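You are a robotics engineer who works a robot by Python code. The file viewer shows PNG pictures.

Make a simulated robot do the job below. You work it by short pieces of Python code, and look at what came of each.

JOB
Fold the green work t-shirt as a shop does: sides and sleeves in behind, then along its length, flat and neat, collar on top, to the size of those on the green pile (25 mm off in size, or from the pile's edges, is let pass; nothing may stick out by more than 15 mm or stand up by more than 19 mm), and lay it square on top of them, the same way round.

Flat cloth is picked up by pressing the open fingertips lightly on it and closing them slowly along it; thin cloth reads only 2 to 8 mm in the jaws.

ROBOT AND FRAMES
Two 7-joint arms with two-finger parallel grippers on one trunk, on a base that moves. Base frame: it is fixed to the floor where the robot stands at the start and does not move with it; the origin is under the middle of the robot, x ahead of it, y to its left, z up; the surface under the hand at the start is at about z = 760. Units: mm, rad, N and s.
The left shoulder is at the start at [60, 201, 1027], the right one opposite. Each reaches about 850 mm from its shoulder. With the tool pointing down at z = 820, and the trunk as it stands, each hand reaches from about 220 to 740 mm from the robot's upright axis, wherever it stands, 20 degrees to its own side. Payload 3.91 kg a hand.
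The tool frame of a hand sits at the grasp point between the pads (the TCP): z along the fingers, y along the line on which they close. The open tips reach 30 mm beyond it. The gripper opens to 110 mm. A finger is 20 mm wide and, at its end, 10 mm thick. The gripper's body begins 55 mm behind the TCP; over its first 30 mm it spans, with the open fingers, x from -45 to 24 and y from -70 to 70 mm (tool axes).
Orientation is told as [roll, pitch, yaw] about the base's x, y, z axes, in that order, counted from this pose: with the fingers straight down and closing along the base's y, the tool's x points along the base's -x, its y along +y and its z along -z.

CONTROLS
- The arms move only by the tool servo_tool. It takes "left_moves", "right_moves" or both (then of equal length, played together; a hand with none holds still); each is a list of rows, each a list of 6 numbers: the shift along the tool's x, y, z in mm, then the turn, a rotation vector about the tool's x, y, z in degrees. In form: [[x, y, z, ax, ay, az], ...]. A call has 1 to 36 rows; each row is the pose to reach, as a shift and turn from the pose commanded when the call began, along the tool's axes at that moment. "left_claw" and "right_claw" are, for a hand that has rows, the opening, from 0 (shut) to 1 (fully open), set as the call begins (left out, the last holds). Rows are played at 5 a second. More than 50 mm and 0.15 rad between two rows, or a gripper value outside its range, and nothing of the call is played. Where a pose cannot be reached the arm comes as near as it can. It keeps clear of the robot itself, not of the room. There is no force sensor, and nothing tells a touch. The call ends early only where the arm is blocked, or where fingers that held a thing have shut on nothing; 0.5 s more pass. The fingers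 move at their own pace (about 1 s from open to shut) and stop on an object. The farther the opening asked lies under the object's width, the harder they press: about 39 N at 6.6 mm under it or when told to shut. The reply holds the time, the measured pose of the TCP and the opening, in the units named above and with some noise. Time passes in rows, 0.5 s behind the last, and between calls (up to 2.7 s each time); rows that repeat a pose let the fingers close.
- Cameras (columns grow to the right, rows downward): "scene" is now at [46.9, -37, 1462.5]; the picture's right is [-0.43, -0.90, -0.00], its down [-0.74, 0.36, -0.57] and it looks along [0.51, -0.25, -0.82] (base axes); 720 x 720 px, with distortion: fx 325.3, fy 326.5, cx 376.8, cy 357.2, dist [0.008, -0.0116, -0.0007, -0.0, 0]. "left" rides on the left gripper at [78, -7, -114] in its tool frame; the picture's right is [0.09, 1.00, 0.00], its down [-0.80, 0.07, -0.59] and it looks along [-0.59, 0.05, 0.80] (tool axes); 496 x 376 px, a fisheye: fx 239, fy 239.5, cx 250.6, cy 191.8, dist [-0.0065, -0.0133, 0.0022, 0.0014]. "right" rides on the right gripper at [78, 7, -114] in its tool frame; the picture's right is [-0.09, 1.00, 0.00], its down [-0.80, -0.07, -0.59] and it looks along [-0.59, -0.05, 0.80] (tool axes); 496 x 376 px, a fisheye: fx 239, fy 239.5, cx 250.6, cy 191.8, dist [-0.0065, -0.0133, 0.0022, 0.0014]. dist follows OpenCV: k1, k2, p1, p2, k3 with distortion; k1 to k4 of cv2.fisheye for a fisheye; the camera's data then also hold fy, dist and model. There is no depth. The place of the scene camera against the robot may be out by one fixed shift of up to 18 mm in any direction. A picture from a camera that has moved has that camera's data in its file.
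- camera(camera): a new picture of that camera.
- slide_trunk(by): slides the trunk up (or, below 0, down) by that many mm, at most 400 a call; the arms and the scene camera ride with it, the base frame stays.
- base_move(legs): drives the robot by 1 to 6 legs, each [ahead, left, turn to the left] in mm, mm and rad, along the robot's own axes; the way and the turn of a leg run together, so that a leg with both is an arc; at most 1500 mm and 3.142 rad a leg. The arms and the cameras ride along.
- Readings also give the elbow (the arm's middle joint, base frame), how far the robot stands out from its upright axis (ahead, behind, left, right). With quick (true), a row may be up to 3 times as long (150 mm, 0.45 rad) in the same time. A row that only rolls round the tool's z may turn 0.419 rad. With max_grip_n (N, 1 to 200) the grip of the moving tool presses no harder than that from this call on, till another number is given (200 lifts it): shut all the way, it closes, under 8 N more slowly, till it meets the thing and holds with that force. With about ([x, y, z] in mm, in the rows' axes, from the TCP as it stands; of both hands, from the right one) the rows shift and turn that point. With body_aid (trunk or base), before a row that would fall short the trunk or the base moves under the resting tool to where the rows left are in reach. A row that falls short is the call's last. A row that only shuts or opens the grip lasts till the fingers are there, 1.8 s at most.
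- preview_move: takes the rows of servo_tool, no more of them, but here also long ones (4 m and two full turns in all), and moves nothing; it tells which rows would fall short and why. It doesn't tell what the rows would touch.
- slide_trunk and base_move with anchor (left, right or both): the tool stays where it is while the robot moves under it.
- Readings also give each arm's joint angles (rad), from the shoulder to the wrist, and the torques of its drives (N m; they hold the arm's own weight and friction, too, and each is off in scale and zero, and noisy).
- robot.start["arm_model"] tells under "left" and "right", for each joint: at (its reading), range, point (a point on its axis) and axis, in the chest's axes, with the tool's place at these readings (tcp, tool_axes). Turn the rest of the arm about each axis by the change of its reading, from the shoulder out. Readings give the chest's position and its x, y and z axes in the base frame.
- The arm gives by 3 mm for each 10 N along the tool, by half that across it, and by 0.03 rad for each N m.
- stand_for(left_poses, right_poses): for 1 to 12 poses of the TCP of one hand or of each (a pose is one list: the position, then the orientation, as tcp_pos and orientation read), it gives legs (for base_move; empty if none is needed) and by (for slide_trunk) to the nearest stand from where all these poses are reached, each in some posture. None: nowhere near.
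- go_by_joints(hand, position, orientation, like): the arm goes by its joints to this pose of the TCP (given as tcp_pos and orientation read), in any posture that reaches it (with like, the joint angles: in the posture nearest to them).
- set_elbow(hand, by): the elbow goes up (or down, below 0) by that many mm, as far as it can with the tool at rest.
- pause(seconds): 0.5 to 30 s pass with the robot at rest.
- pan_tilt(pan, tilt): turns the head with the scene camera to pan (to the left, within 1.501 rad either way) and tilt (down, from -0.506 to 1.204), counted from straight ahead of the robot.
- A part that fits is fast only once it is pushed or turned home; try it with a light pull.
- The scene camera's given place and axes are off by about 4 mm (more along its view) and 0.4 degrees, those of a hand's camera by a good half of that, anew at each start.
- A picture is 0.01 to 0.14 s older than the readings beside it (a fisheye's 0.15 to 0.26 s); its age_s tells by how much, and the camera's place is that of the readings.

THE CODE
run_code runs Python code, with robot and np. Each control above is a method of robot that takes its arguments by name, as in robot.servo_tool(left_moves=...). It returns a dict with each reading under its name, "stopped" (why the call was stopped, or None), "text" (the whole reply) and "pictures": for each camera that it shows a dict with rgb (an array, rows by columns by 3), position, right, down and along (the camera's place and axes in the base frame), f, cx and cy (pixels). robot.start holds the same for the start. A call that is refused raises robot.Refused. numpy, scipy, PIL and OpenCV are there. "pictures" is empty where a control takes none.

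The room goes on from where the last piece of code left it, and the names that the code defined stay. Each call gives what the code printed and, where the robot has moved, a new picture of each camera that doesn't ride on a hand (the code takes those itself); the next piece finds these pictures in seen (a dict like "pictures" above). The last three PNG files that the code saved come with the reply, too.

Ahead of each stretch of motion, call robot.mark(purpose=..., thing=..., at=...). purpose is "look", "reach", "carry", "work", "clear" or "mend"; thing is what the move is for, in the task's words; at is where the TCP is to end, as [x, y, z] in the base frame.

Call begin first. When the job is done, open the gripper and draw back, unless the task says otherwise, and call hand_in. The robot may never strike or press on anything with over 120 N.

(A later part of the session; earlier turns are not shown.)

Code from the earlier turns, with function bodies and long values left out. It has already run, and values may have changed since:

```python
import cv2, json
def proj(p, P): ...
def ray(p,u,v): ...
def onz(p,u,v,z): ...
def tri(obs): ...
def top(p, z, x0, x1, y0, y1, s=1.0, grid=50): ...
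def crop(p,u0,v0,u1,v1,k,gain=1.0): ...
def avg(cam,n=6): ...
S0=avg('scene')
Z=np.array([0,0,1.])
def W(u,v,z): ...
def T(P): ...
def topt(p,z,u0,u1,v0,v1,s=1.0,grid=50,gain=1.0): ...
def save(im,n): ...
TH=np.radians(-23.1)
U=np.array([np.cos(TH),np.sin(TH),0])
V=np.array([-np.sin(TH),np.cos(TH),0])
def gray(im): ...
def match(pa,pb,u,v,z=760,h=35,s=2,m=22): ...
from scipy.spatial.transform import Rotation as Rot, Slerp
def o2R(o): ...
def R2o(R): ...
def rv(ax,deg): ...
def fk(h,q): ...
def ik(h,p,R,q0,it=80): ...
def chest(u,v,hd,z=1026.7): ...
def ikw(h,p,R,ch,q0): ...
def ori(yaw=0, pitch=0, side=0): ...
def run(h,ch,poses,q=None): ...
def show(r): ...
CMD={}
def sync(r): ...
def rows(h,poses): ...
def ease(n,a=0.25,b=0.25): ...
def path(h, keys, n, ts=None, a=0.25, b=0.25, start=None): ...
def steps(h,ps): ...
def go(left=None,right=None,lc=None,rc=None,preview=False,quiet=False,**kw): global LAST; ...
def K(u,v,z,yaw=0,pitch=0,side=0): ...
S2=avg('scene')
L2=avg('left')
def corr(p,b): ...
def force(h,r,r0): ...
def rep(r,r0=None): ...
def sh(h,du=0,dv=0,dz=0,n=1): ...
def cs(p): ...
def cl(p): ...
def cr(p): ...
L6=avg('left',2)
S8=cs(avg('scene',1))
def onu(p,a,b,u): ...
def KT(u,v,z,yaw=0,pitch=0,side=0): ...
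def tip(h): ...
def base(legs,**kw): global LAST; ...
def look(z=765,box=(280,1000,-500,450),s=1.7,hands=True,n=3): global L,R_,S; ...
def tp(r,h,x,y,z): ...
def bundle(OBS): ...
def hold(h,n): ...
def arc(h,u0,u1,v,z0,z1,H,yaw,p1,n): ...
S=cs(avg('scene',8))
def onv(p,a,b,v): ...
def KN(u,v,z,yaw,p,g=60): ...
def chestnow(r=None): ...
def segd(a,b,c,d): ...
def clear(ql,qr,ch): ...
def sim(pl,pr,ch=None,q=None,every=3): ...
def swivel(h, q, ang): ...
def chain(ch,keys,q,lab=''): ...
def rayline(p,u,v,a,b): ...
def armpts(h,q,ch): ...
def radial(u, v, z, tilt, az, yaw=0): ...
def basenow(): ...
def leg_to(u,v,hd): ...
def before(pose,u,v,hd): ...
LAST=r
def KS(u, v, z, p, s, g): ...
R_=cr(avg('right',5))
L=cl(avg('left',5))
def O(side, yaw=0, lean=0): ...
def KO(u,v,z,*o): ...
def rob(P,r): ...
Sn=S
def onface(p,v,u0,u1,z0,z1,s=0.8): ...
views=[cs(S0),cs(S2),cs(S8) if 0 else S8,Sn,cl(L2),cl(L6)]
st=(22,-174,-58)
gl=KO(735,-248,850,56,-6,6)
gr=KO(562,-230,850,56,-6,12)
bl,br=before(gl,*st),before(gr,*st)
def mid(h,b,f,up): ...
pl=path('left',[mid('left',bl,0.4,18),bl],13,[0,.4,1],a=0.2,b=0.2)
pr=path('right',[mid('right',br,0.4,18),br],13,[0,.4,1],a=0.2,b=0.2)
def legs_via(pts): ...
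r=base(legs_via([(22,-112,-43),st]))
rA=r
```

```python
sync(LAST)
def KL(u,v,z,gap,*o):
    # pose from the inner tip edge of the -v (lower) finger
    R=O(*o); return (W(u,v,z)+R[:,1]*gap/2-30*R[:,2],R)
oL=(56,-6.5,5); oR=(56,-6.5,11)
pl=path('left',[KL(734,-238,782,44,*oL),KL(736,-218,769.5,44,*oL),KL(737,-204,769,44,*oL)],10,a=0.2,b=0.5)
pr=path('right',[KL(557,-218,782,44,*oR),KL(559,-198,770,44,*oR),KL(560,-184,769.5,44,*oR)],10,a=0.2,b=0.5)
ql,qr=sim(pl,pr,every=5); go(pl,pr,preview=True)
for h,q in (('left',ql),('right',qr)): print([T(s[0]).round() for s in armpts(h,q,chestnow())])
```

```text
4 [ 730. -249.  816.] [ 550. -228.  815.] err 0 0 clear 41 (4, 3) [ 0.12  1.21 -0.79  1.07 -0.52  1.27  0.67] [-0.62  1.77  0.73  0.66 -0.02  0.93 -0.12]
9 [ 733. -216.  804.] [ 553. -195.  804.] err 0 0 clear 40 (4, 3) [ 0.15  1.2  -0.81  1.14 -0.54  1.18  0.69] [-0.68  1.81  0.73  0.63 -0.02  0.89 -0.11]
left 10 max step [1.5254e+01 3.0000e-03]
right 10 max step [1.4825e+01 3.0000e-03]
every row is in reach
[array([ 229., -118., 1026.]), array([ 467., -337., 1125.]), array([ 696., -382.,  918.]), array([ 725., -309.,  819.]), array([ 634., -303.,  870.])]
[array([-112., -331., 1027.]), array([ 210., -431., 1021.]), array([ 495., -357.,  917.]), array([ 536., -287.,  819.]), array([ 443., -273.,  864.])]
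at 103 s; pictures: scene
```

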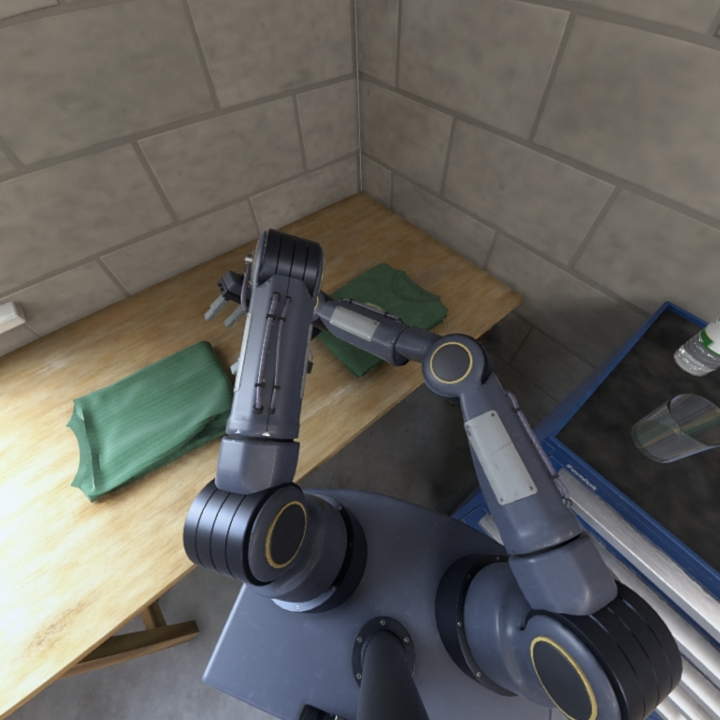

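```python
Lp,Rp,Sp=L,R_,S
r=go(pl,pr); rep(r,rA); rB=r
look(z=780,box=(350,950,-500,300),s=2)
save(np.hstack([crop(L,110,0,380,225,3.6,1.6),crop(R_,110,0,380,225,3.6,1.3)]),'b.png')
```

```text
left uvz [ 733.3 -216.2  804. ] z-axis [ 0.179  0.81  -0.559] y-axis [0.06  0.558 0.828] gap 43.7 q [0.148, 1.196, -0.808, 1.145, -0.536, 1.173, 0.686]
right uvz [ 552.6 -195.6  804.7] z-axis [ 0.284  0.783 -0.553] y-axis [0.065 0.56  0.826] gap 43.9 q [-0.681, 1.805, 0.723, 0.642, -0.01, 0.881, -0.106]
base [  21.3 -171.5    0. ] hd -57.97 chest z 1026.6 t 104.9 stopped None
left meas-cmd [ 0.3 -0.1  0. ] cmd [ 733.  -216.1  804. ] gap 43.7 tq [-2.94, -17.9, -3.68, -2.8, -0.5, 0.53, -0.16] F [ 2.2 -2.1 -0.8]
right meas-cmd [-0.3 -0.2  0.5] cmd [ 552.9 -195.4  804.2] gap 43.9 tq [-4.12, -22.03, 5.32, -2.24, 0.78, 0.09, 0.05] F [0.4 0.2 1. ]
at 105 s; pictures: scene, c.png, a.png, b.png
```

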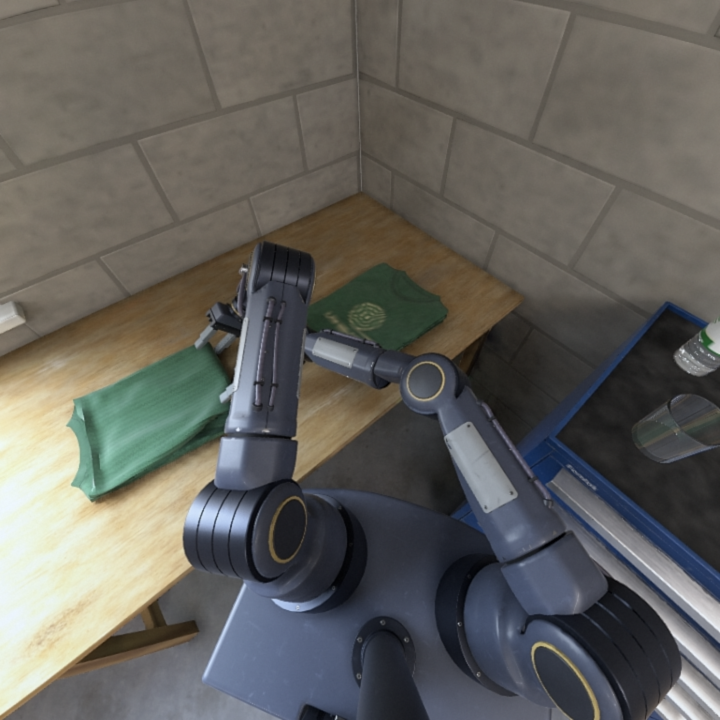

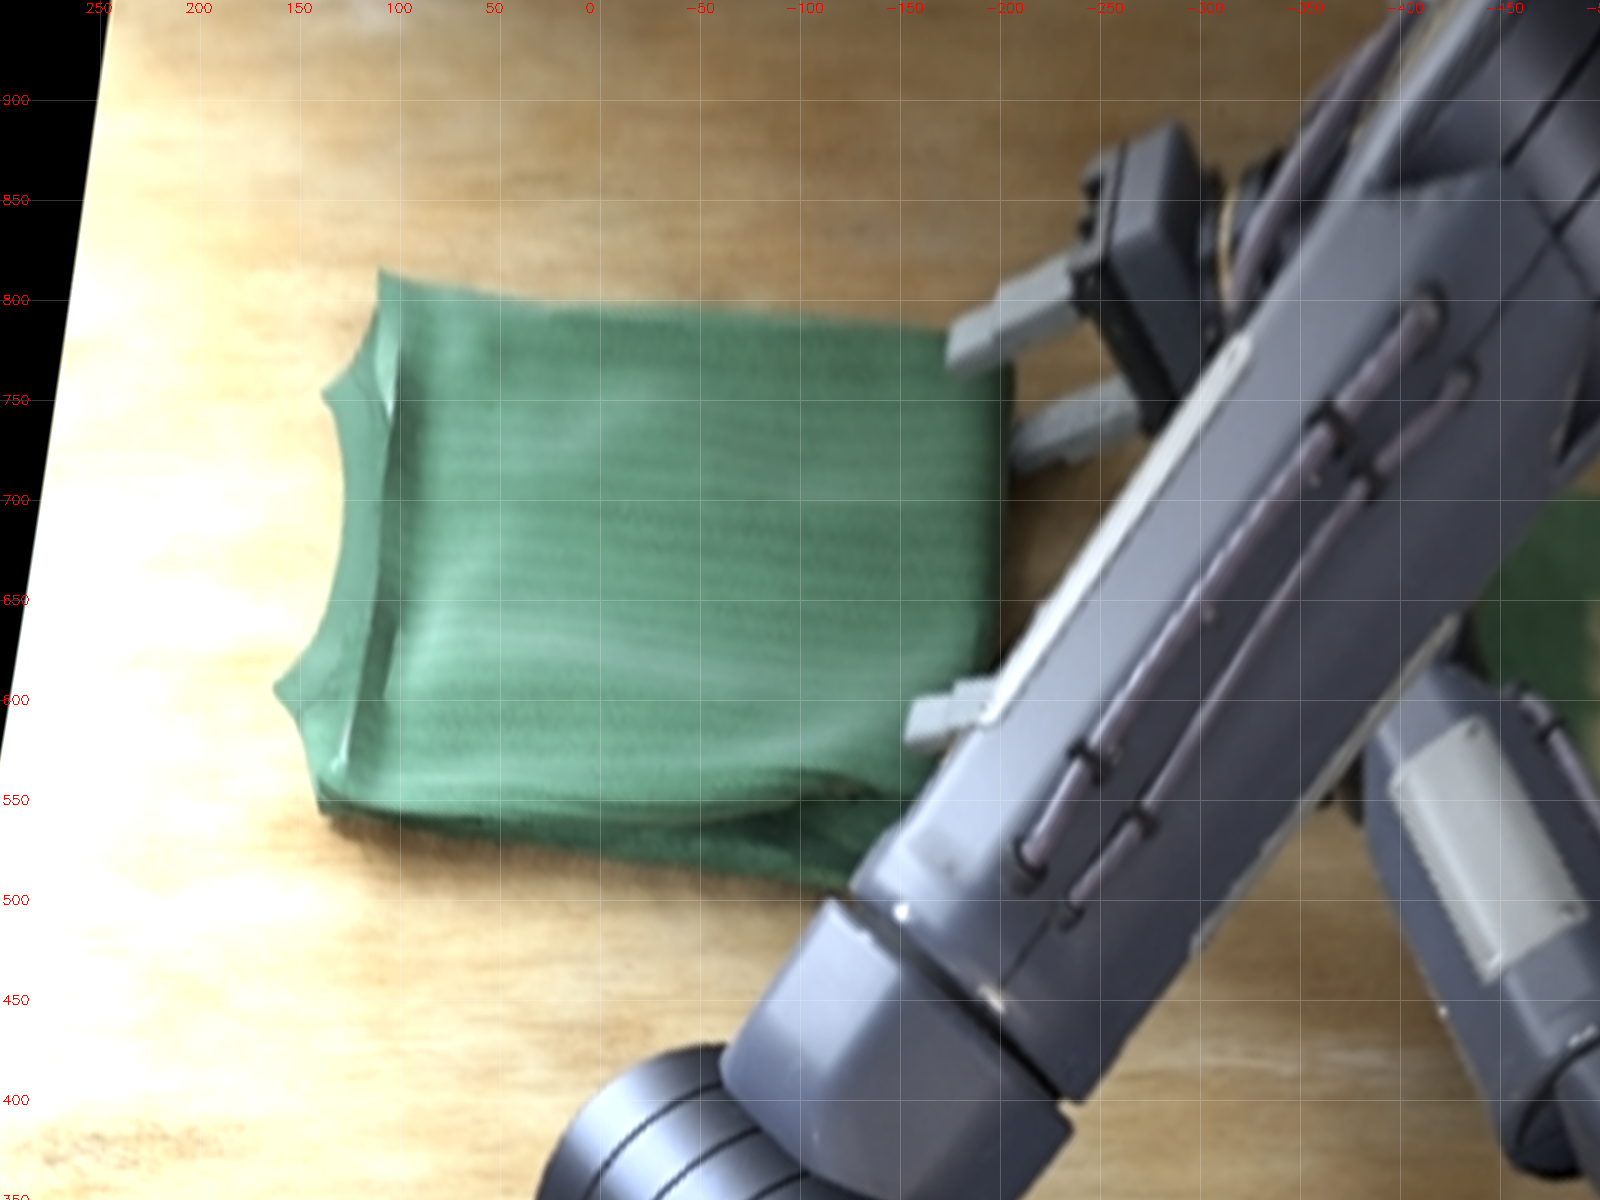

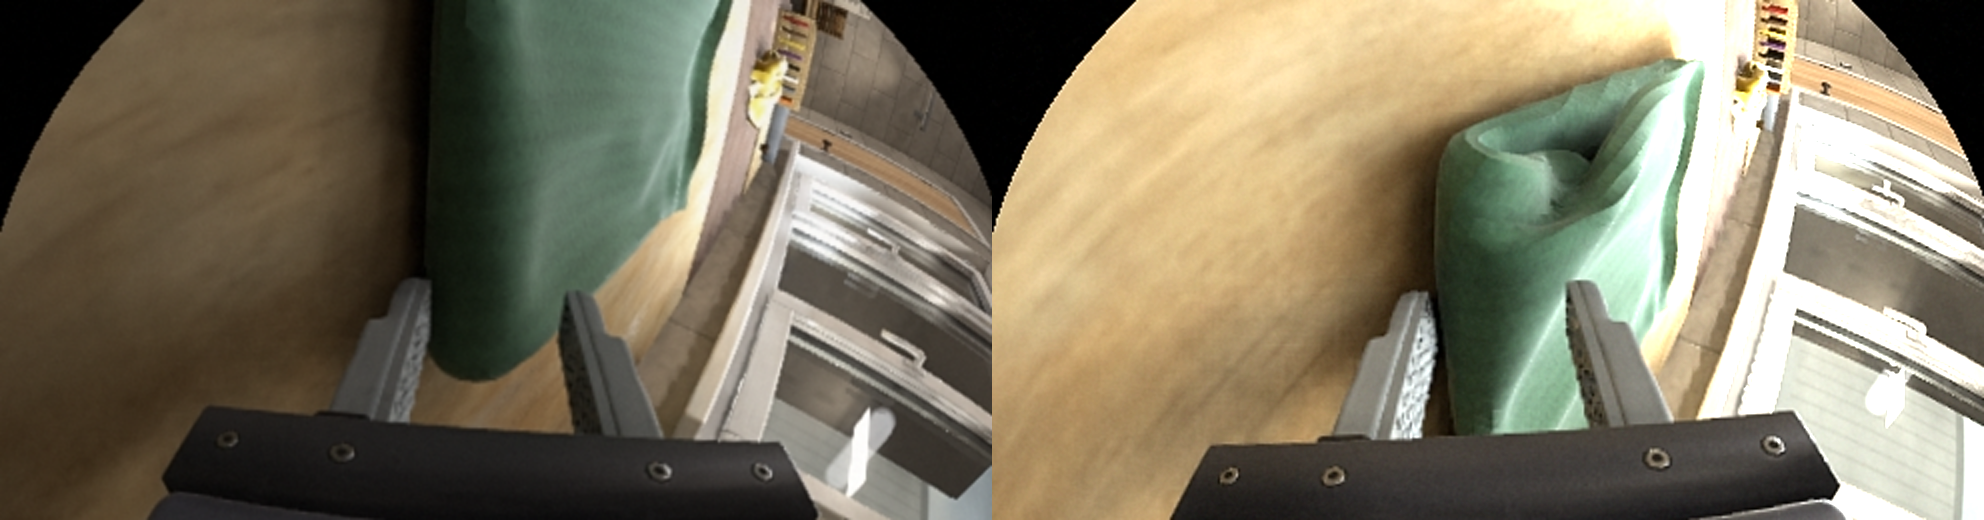

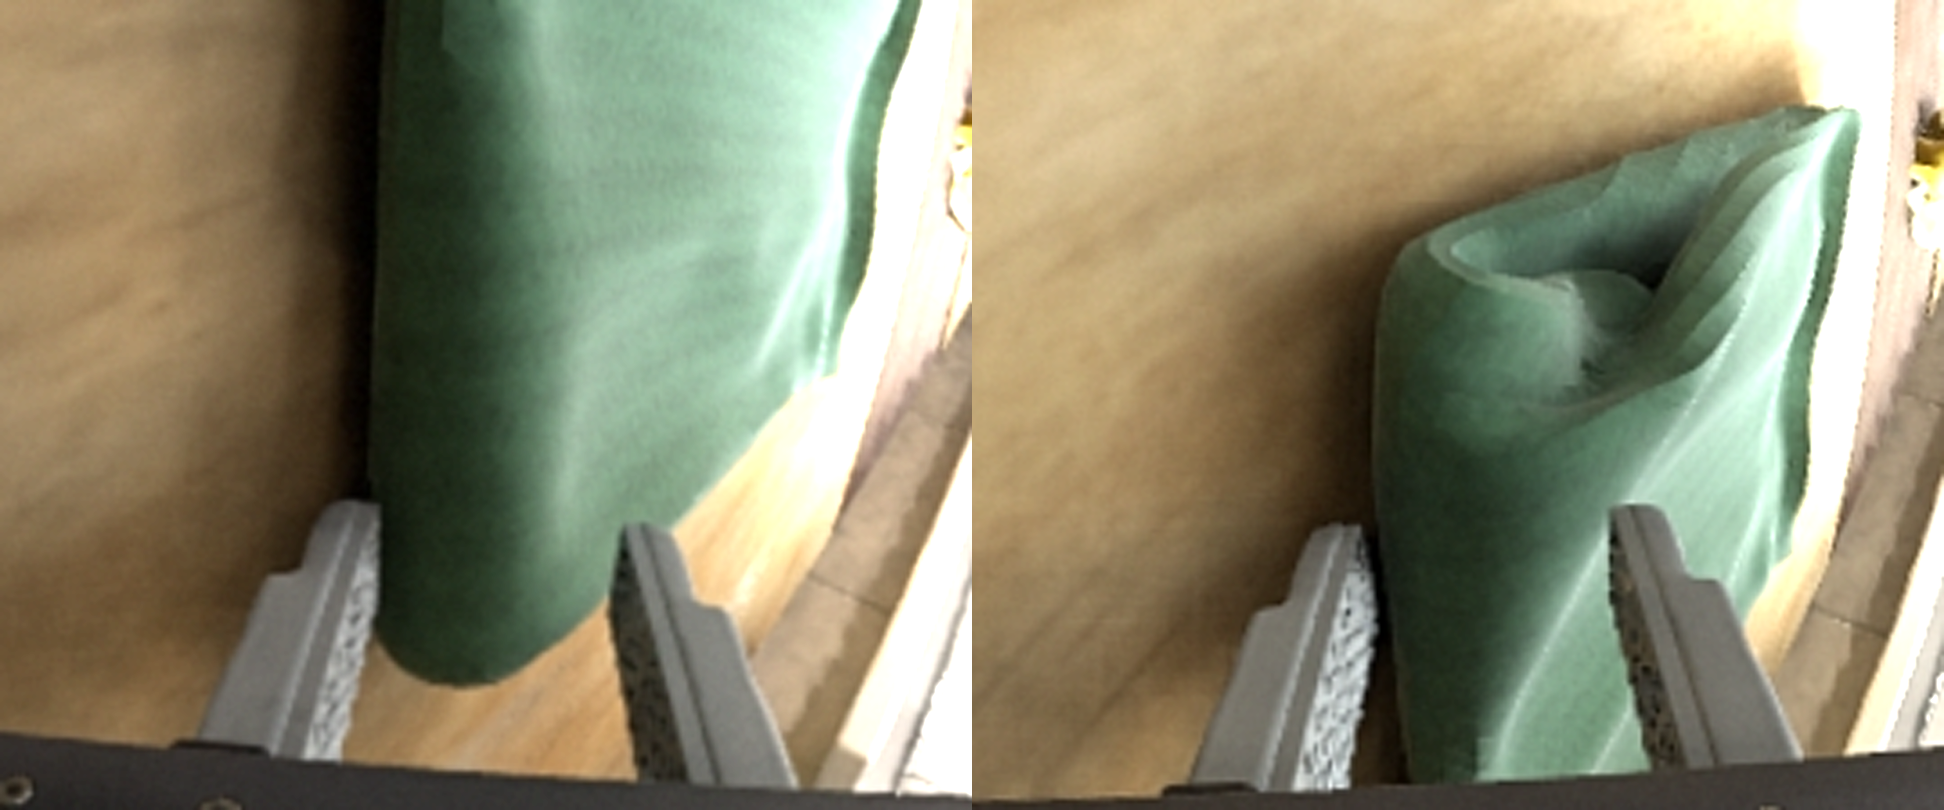

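```python
ax=np.array([0.113,0.9936])
r=go(sh('left',*(ax*7),-1.8,n=3),sh('right',*(ax*10),-1.2,n=3),quiet=True); rep(r,rB)
look(z=780,box=(350,950,-500,300),s=2)
save(np.hstack([crop(L,110,0,380,225,3.6,1.6),crop(R_,110,0,380,225,3.6,1.3)]),'b.png')
```

```text
left meas-cmd [-0.5 -3.2  1.8] cmd [ 733.8 -209.1  802.2] gap 43.7 tq [0.56, -16.73, -3.78, -1.2, -0.4, 0.34, -0.11] F [-1.4 -4.9  4.8]
right meas-cmd [-0.5 -2.   1.6] cmd [ 554.1 -185.5  803. ] gap 43.7 tq [-5.31, -19.12, 4.36, -0.55, 0.63, 0.14, 0.03] F [ 0.3 -2.6  4. ]
at 107 s; pictures: scene, c.png, a.png, b.png
```

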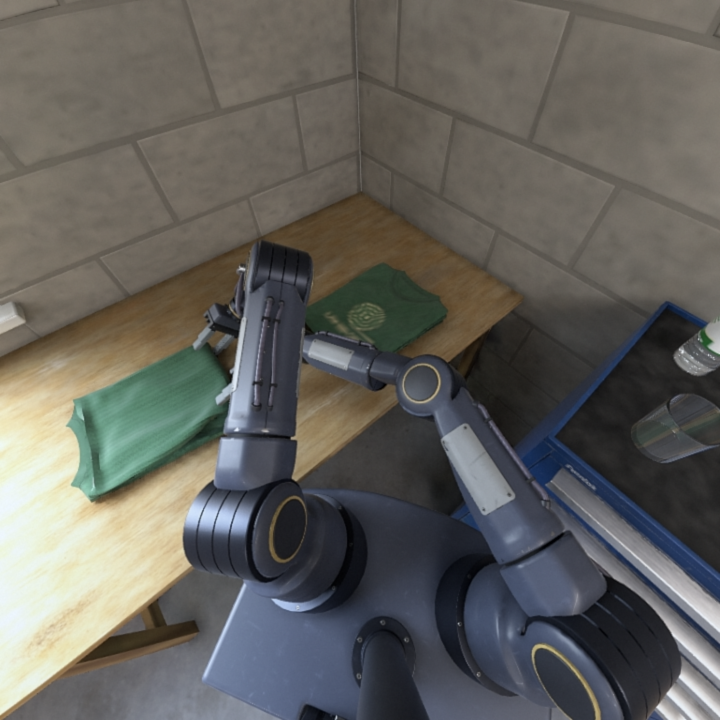

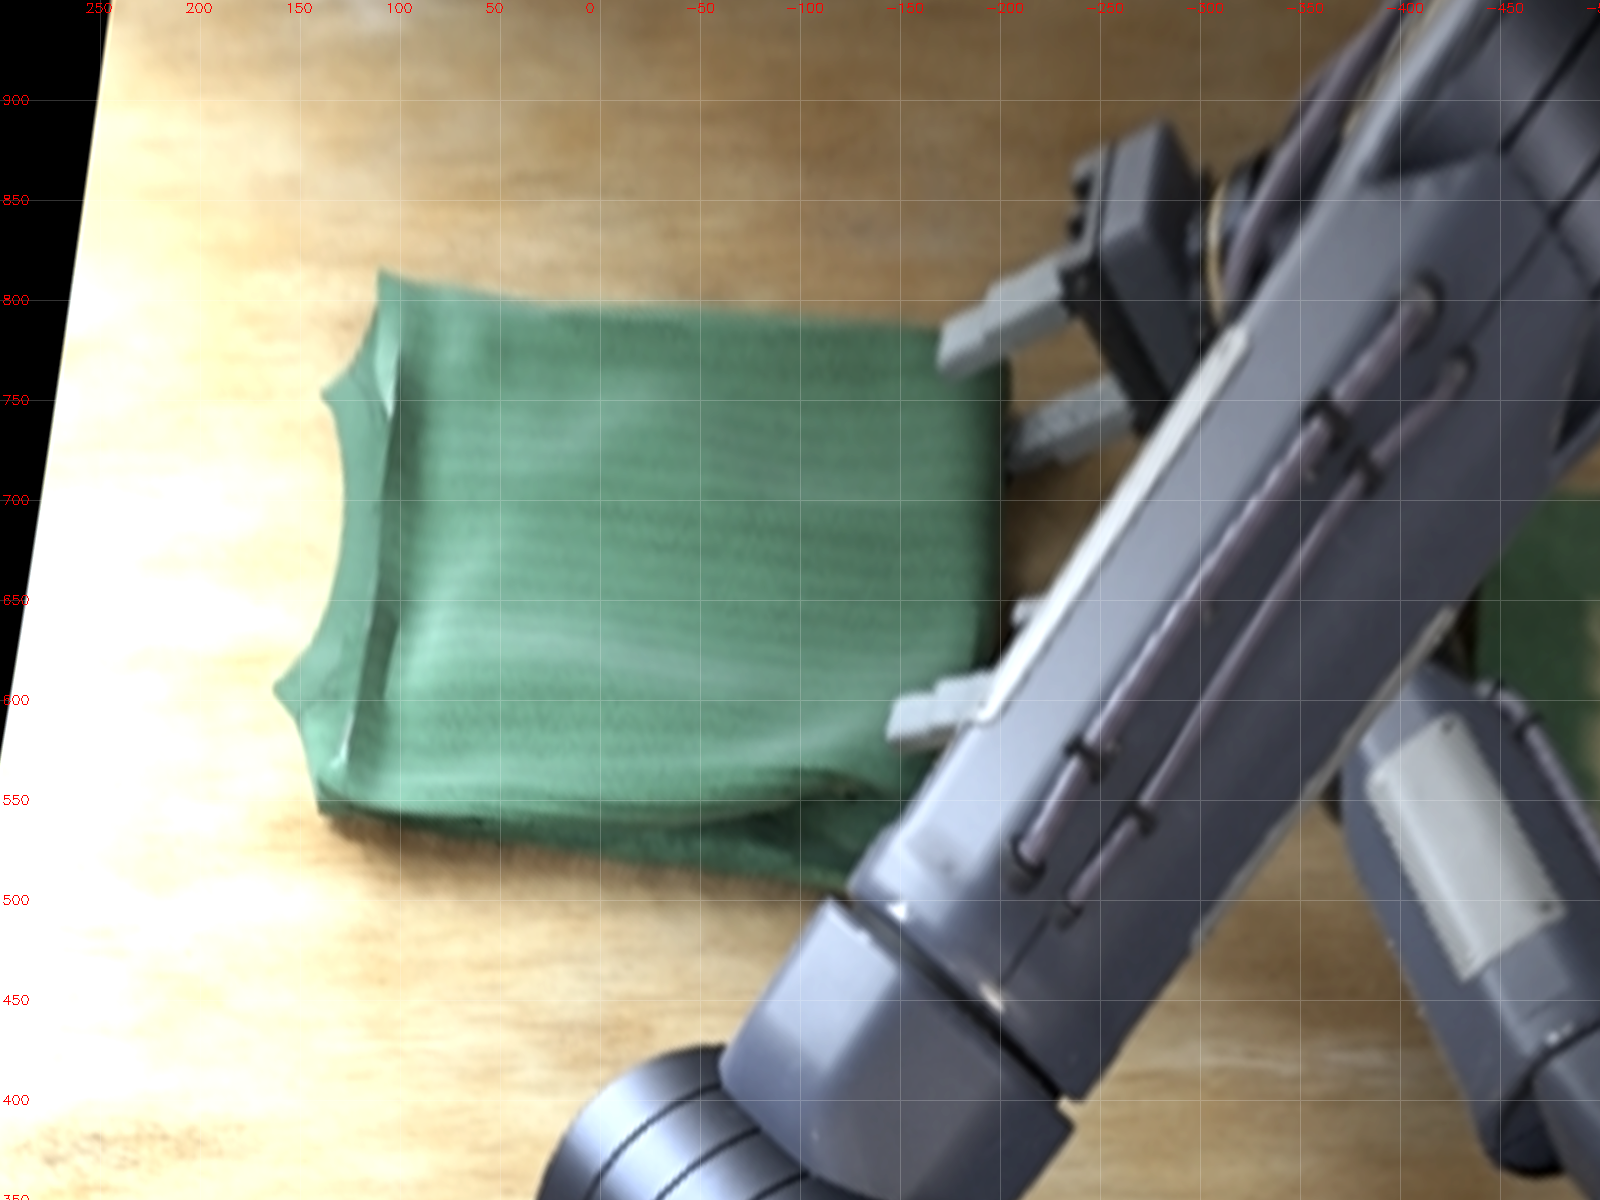

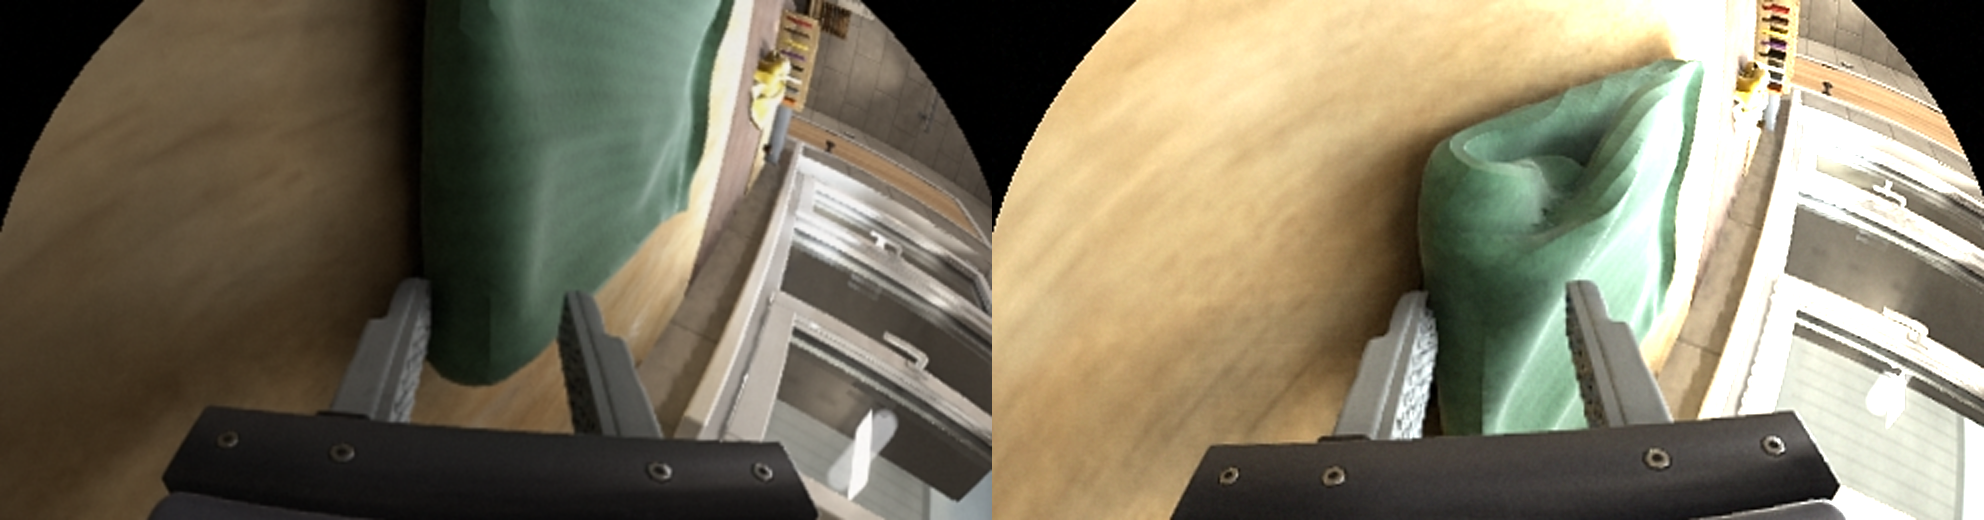

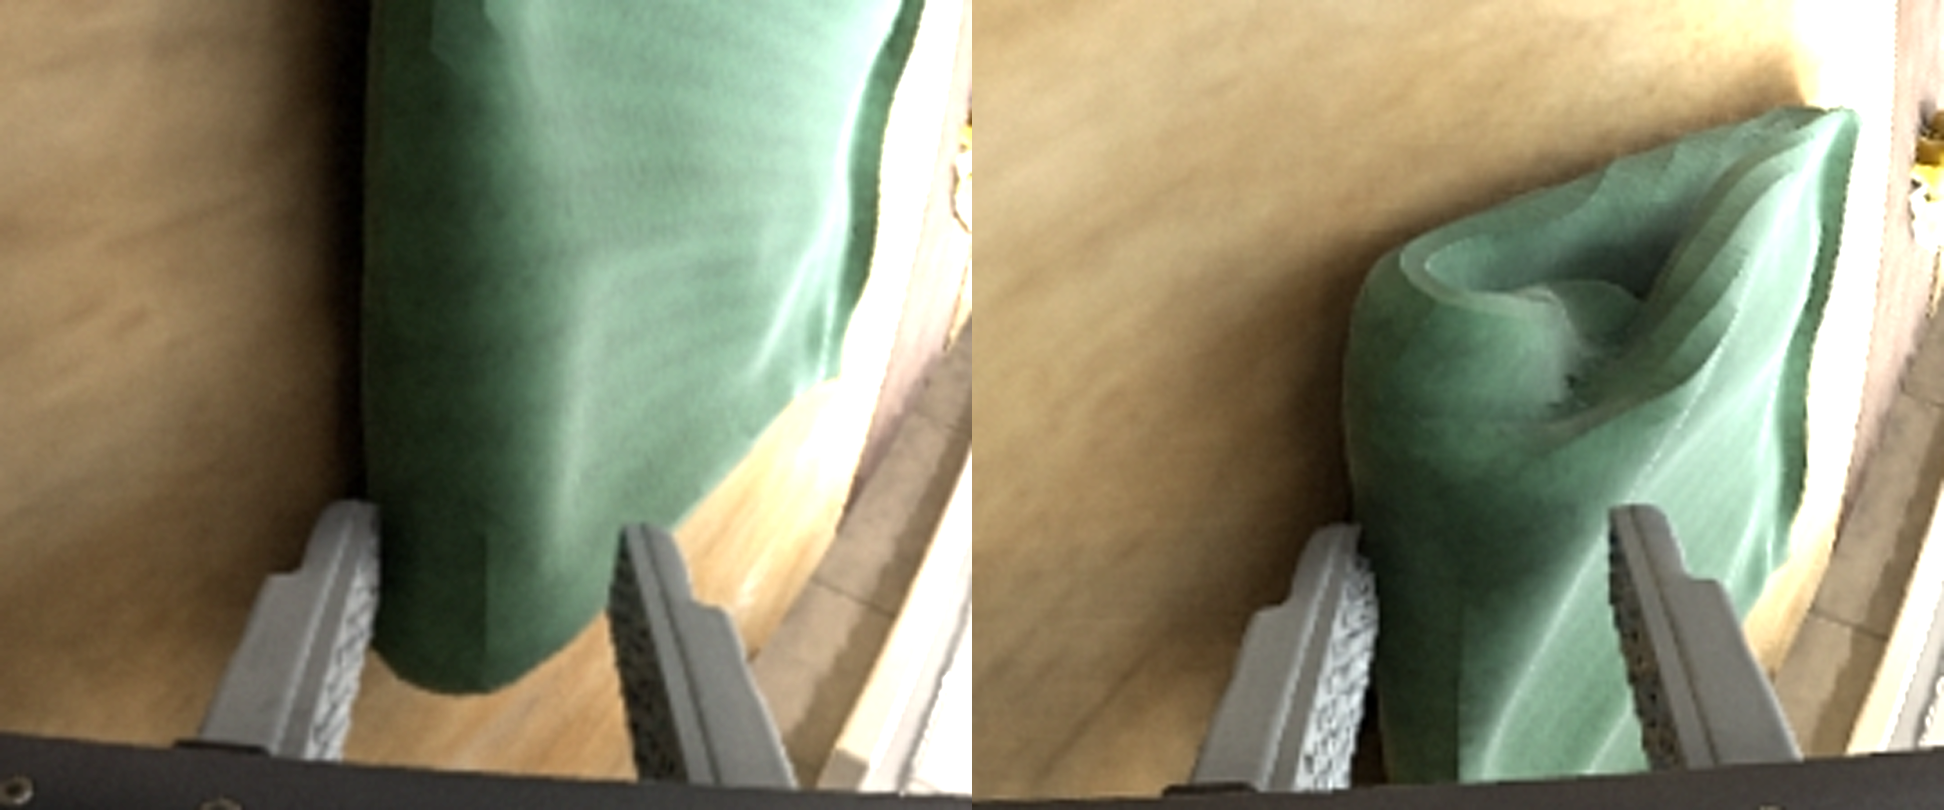

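```python
pl=hold('left',4)+sh('left',0,0,-3,n=5); pr=hold('right',4)+sh('right',0,0,-3,n=5)
r=go(pl,pr,0,0,quiet=True,max_grip_n=7.5); rep(r,rB)
look(z=780,box=(350,950,-500,300),s=2)
save(np.hstack([crop(L,110,0,380,225,3.6,1.6),crop(R_,110,0,380,225,3.6,1.3)]),'b.png')
```

```text
left meas-cmd [ 0.4 -0.1  0.5] cmd [ 733.8 -209.1  799.2] gap 10.4 tq [-3.18, -18.13, -3.54, -3.17, -0.46, 0.55, 0.0] F [-0.3  0.6 -0.3]
right meas-cmd [-0.   0.1  0.1] cmd [ 554.1 -185.5  800. ] gap 8.3 tq [-3.77, -22.08, 5.08, -2.49, 0.75, 0.19, -0.02] F [0.2 0.7 0.1]
at 114 s; pictures: scene, c.png, a.png, b.png
```

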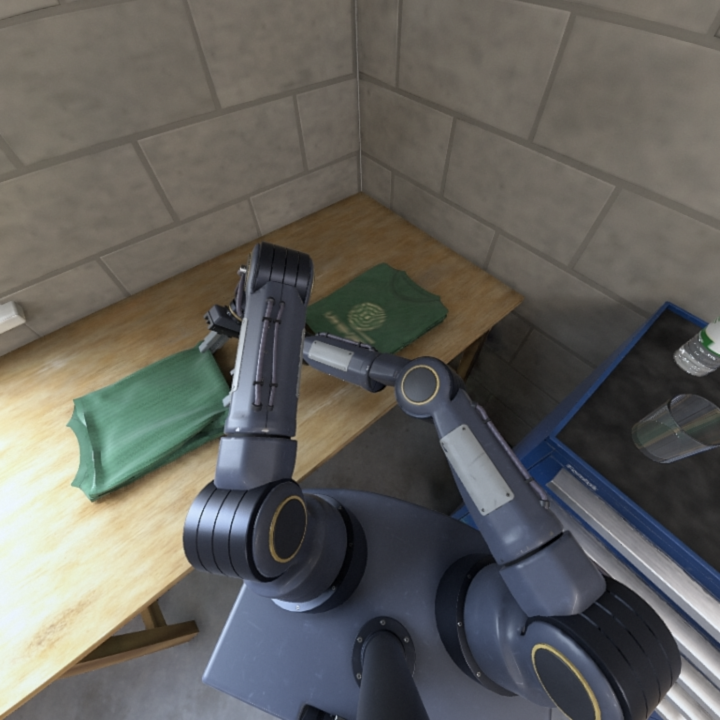

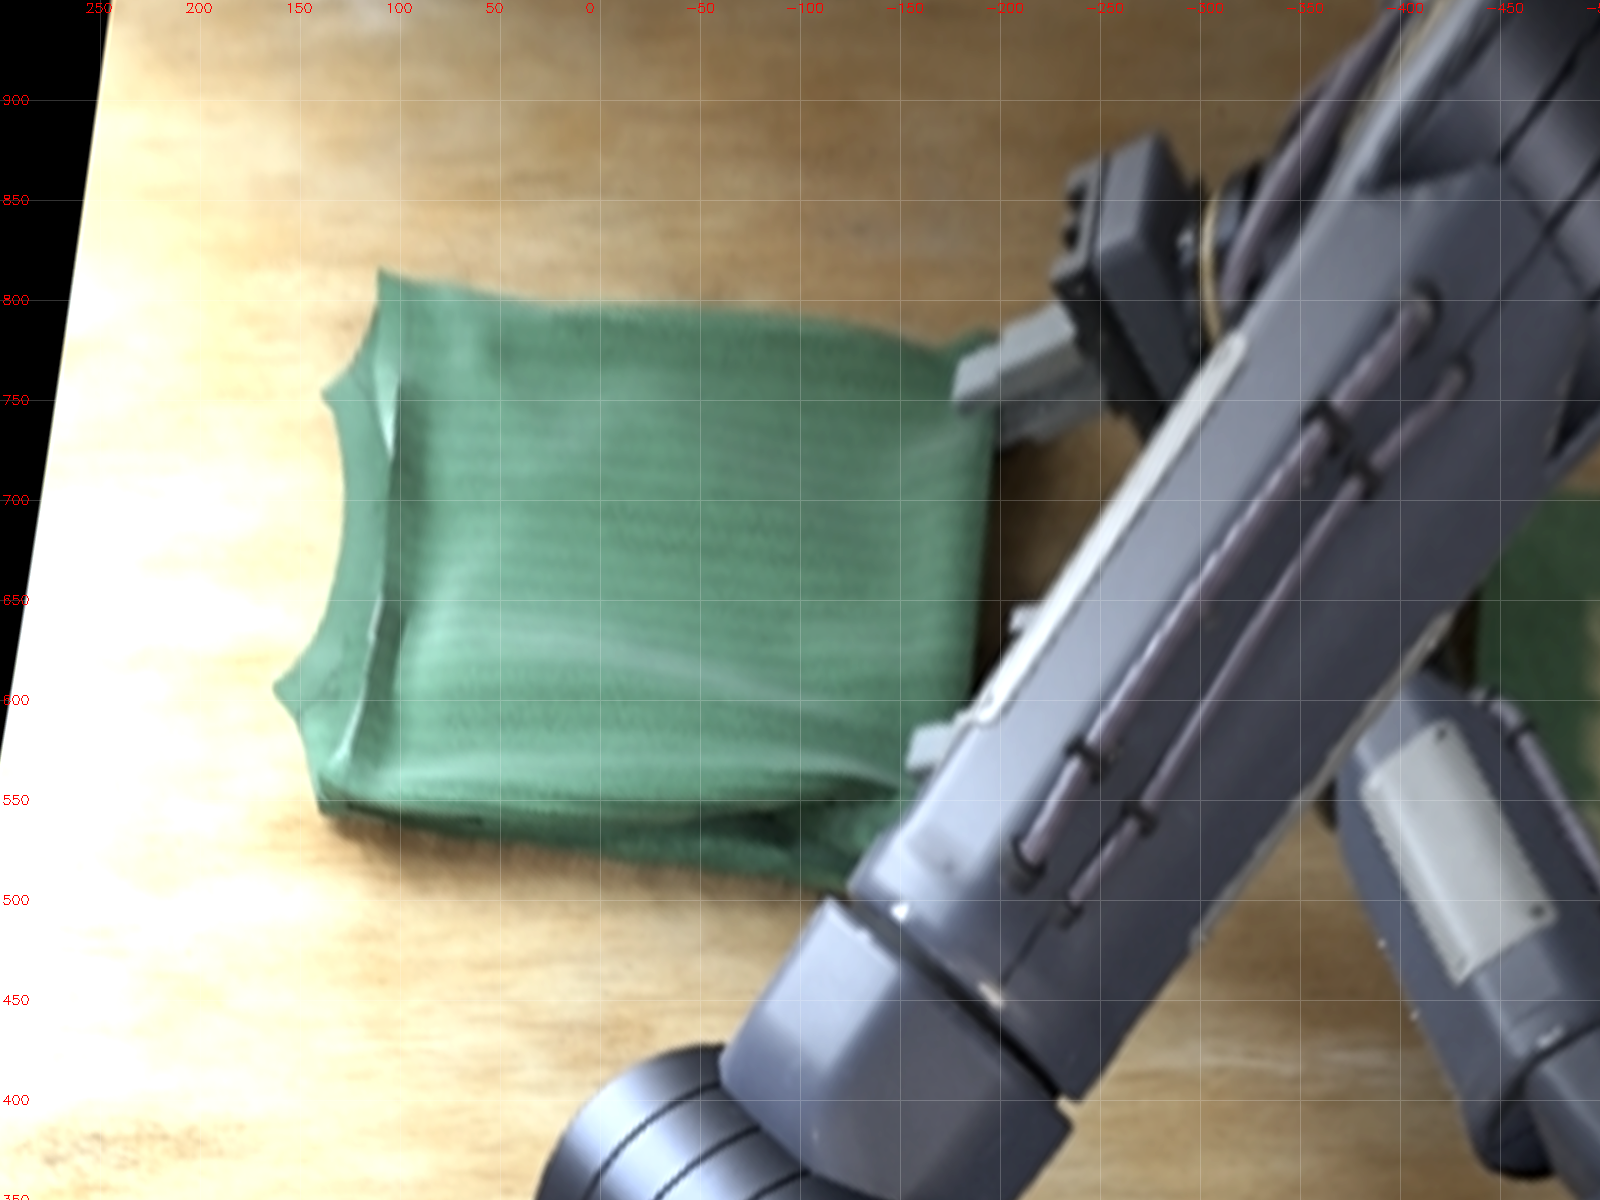

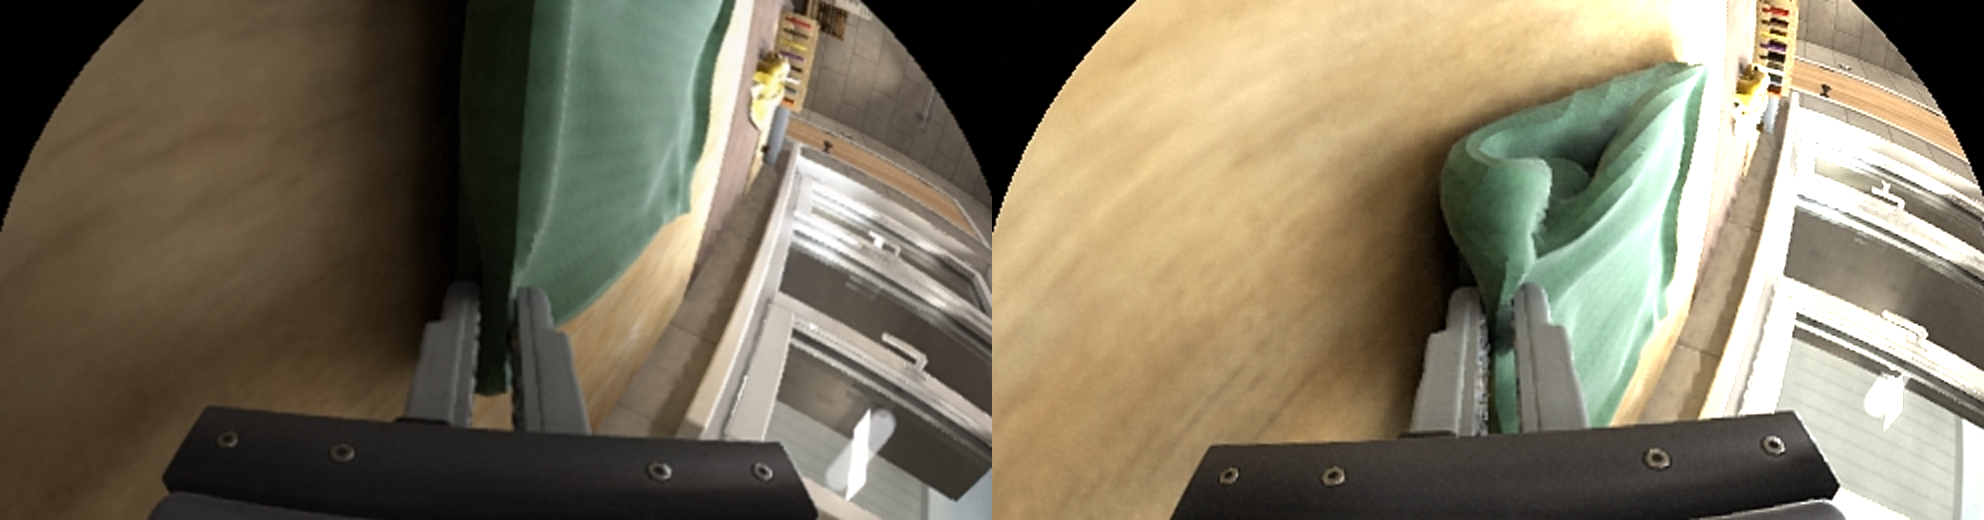

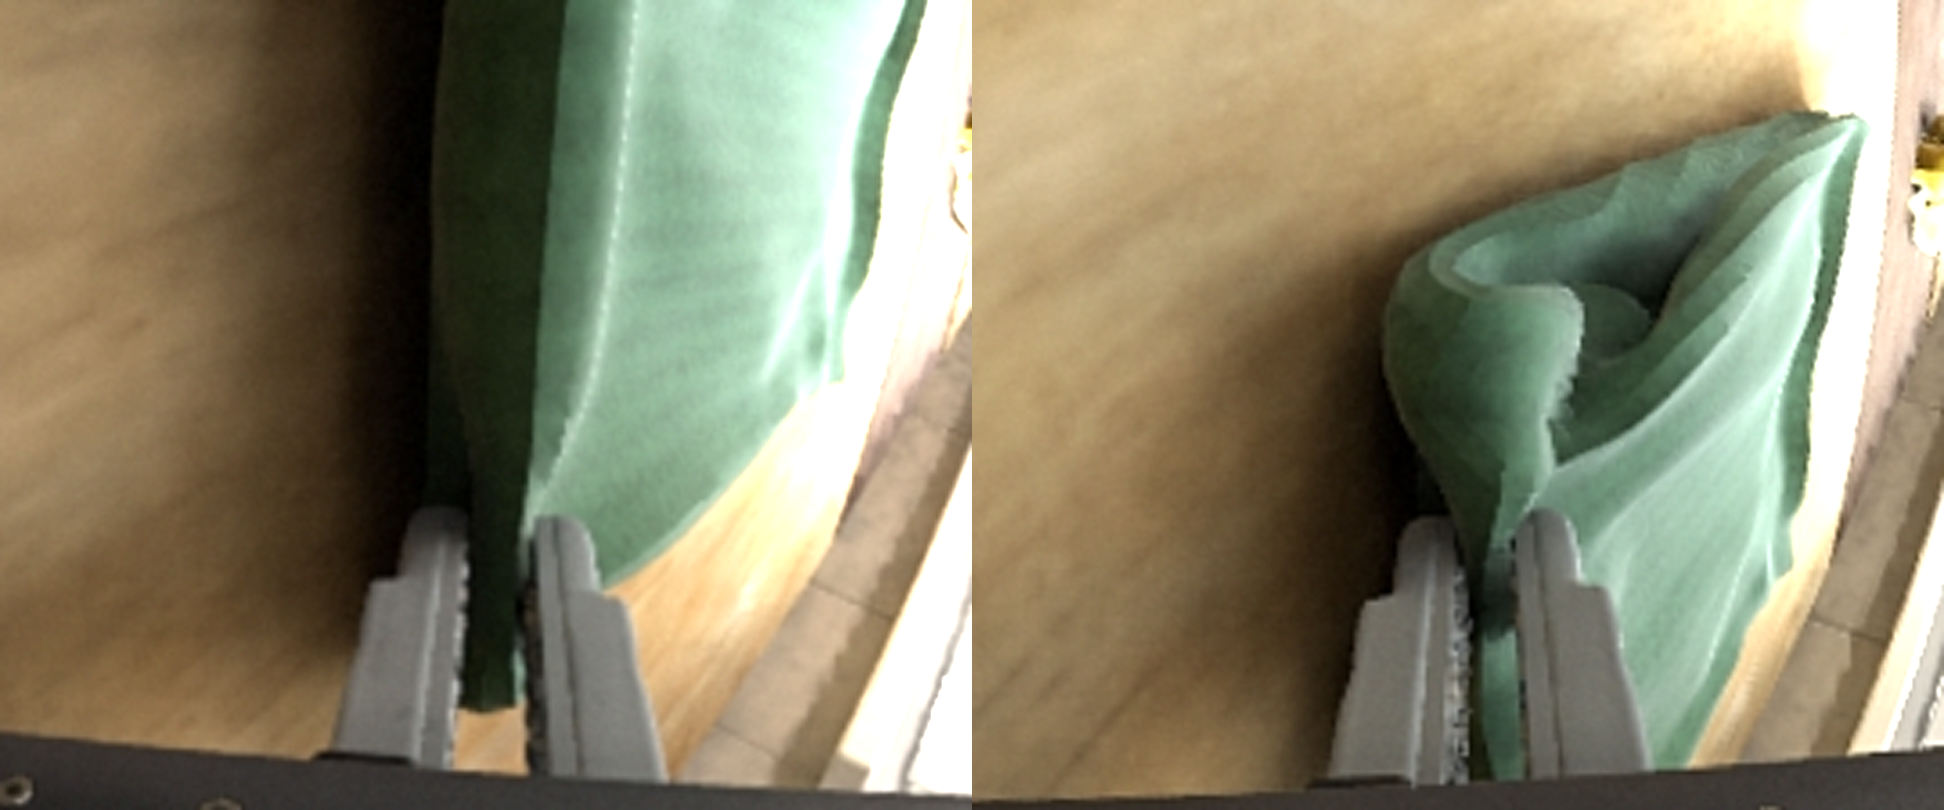

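```python
tl_,tr_=tip('left'),tip('right'); print(tl_,tr_); SP=np.linalg.norm((tl_-tr_)[:2]); print(SP)
def pair(u,v,z,yaw,sl,sr,ll,lr):
    d=np.array([np.cos(np.radians(yaw)),np.sin(np.radians(yaw))])*SP/2
    return KO(u+d[0],v+d[1],z,sl,yaw,ll),KO(u-d[0],v-d[1],z,sr,yaw,lr)
def both(keys,n,ts=None,**k):
    ps=[pair(*x) for x in keys]
    if ts is None:
        P=np.array([(CMD['left'][0]+CMD['right'][0])/2]+[(a[0]+b[0])/2 for a,b in ps]); d=np.r_[0,np.cumsum(np.linalg.norm(np.diff(P,axis=0),axis=1))]; ts=d/d[-1]
    return path('left',[p[0] for p in ps],n,ts,**k),path('right',[p[1] for p in ps],n,ts,**k)
keys=[(647,-190,870,-7,42,44,7,15),(636,-235,1010,-8,12,22,10,24),(610,-300,1150,-8,-18,-5,12,28),(585,-390,1190,-5,-28,-15,14,28)]
pl,pr=both(keys,24,a=0.25,b=0.35)
sim(pl,pr,every=3); go(pl,pr,preview=True)
```

```text
[ 739.2 -184.8  782.4] [ 562.5 -161.8  783.5]
178.19060020102074
2 [ 733. -211.  821.] [ 553. -188.  822.] err 0 0 clear 41 (4, 3) [ 0.13  1.12 -0.81  1.21 -0.54  1.13  0.66] [-0.7   1.75  0.69  0.7  -0.02  0.84 -0.05]
5 [ 730. -219.  887.] [ 549. -197.  886.] err 0 0 clear 42 (4, 3) [ 0.07  0.88 -0.79  1.31 -0.52  1.1   0.57] [-0.76  1.53  0.59  0.85 -0.07  0.78  0.13]
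8 [ 724. -236.  974.] [ 542. -214.  971.] err 0 0 clear 44 (1, 1) [ 0.04  0.59 -0.72  1.33 -0.42  1.13  0.41] [-0.88  1.28  0.43  0.93 -0.16  0.82  0.32]
11 [ 716. -258. 1059.] [ 532. -237. 1056.] err 0 0 clear 31 (1, 1) [ 0.05  0.38 -0.64  1.24 -0.25  1.24  0.29] [-1.01  1.13  0.29  0.86 -0.27  0.99  0.43]
14 [ 702. -284. 1147.] [ 517. -264. 1145.] err 0 0 clear 19 (1, 1) [ 0.07  0.27 -0.57  1.09 -0.04  1.39  0.25] [-1.14  1.09  0.19  0.62 -0.41  1.31  0.38]
17 [ 685. -325. 1195.] [ 500. -308. 1194.] err 0 0 clear 38 (1, 2) [ 0.04  0.22 -0.52  1.04  0.09  1.39  0.34] [-1.16  1.05  0.12  0.53 -0.51  1.45  0.25]
20 [ 672. -368. 1212.] [ 487. -356. 1212.] err 0 0 clear 49 (4, 3) [-0.03  0.23 -0.49  1.03  0.1   1.34  0.47] [-1.11  0.99  0.1   0.58 -0.54  1.46  0.14]
23 [ 668. -384. 1216.] [ 483. -374. 1216.] err 0 0 clear 48 (4, 3) [-0.05  0.24 -0.48  1.03  0.1   1.31  0.51] [-1.09  0.96  0.1   0.6  -0.55  1.44  0.1 ]
left 24 max step [31.705  0.103]
right 24 max step [32.224  0.092]
every row is in reach
at 115 s; pictures: scene
```

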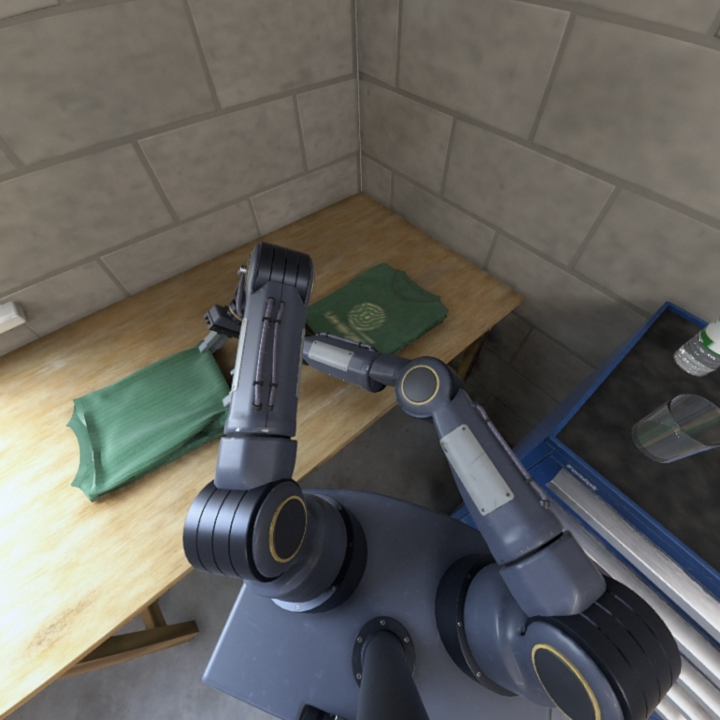

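```python
def trunk(by):
    global LAST
    r0=LAST; r=robot.slide_trunk(by=by); LAST=r
    d=np.array(r['chest position'])-np.array(r0['chest position'])
    for h in CMD: CMD[h]=(CMD[h][0]+[0,0,d[2]],CMD[h][1])
    show(r); return r
robot.mark(purpose='carry',thing='folded green work t-shirt',at=KO(651,-445,808,-58,0,5)[0].round().tolist())
pl,pr=both([(650,-176,800,-7.4,52,52,5,11)],4,a=0.6,b=0.1)
r=go(pl,pr,0,0,quiet=True,max_grip_n=20); rep(r)
r=trunk(112); rep(r)
look(z=770,box=(350,950,-500,300),s=2)
```

```text
left meas-cmd [-0.3  0.7  0.1] cmd [ 732.7 -210.5  818.4] gap 7.5 tq [-4.04, -17.32, -3.13, -3.78, -0.5, 0.52, -0.13] F 
right meas-cmd [ 0.1  0.2 -0.5] cmd [ 553.  -186.8  818.1] gap 6.5 tq [-3.4, -23.59, 5.29, -2.71, 0.74, 0.07, 0.05] F 
left uvz [ 733.  -210.6  929.2] z-axis [ 0.186  0.769 -0.612] y-axis [0.077 0.61  0.789] gap 7.5 q [0.138, 1.115, -0.798, 1.216, -0.541, 1.114, 0.66]
right uvz [ 553.8 -186.9  929.6] z-axis [ 0.287  0.744 -0.603] y-axis [0.076 0.61  0.789] gap 6.5 q [-0.717, 1.752, 0.688, 0.682, -0.04, 0.846, -0.03]
base [  21.4 -171.5    0. ] hd -57.97 chest z 1138.5 t 118.0 stopped None
left meas-cmd [ 0.3 -0.1 -1.1] cmd [ 732.7 -210.5  930.3] gap 7.5 tq [-2.99, -18.28, -3.42, -3.66, -0.51, 0.52, -0.12] F 
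right meas-cmd [ 0.9 -0.1 -0.4] cmd [ 553.  -186.8  930. ] gap 6.5 tq [-3.95, -23.0, 5.55, -2.35, 0.76, -0.05, 0.08] F
at 119 s; pictures: scene, c.png, a.png
```

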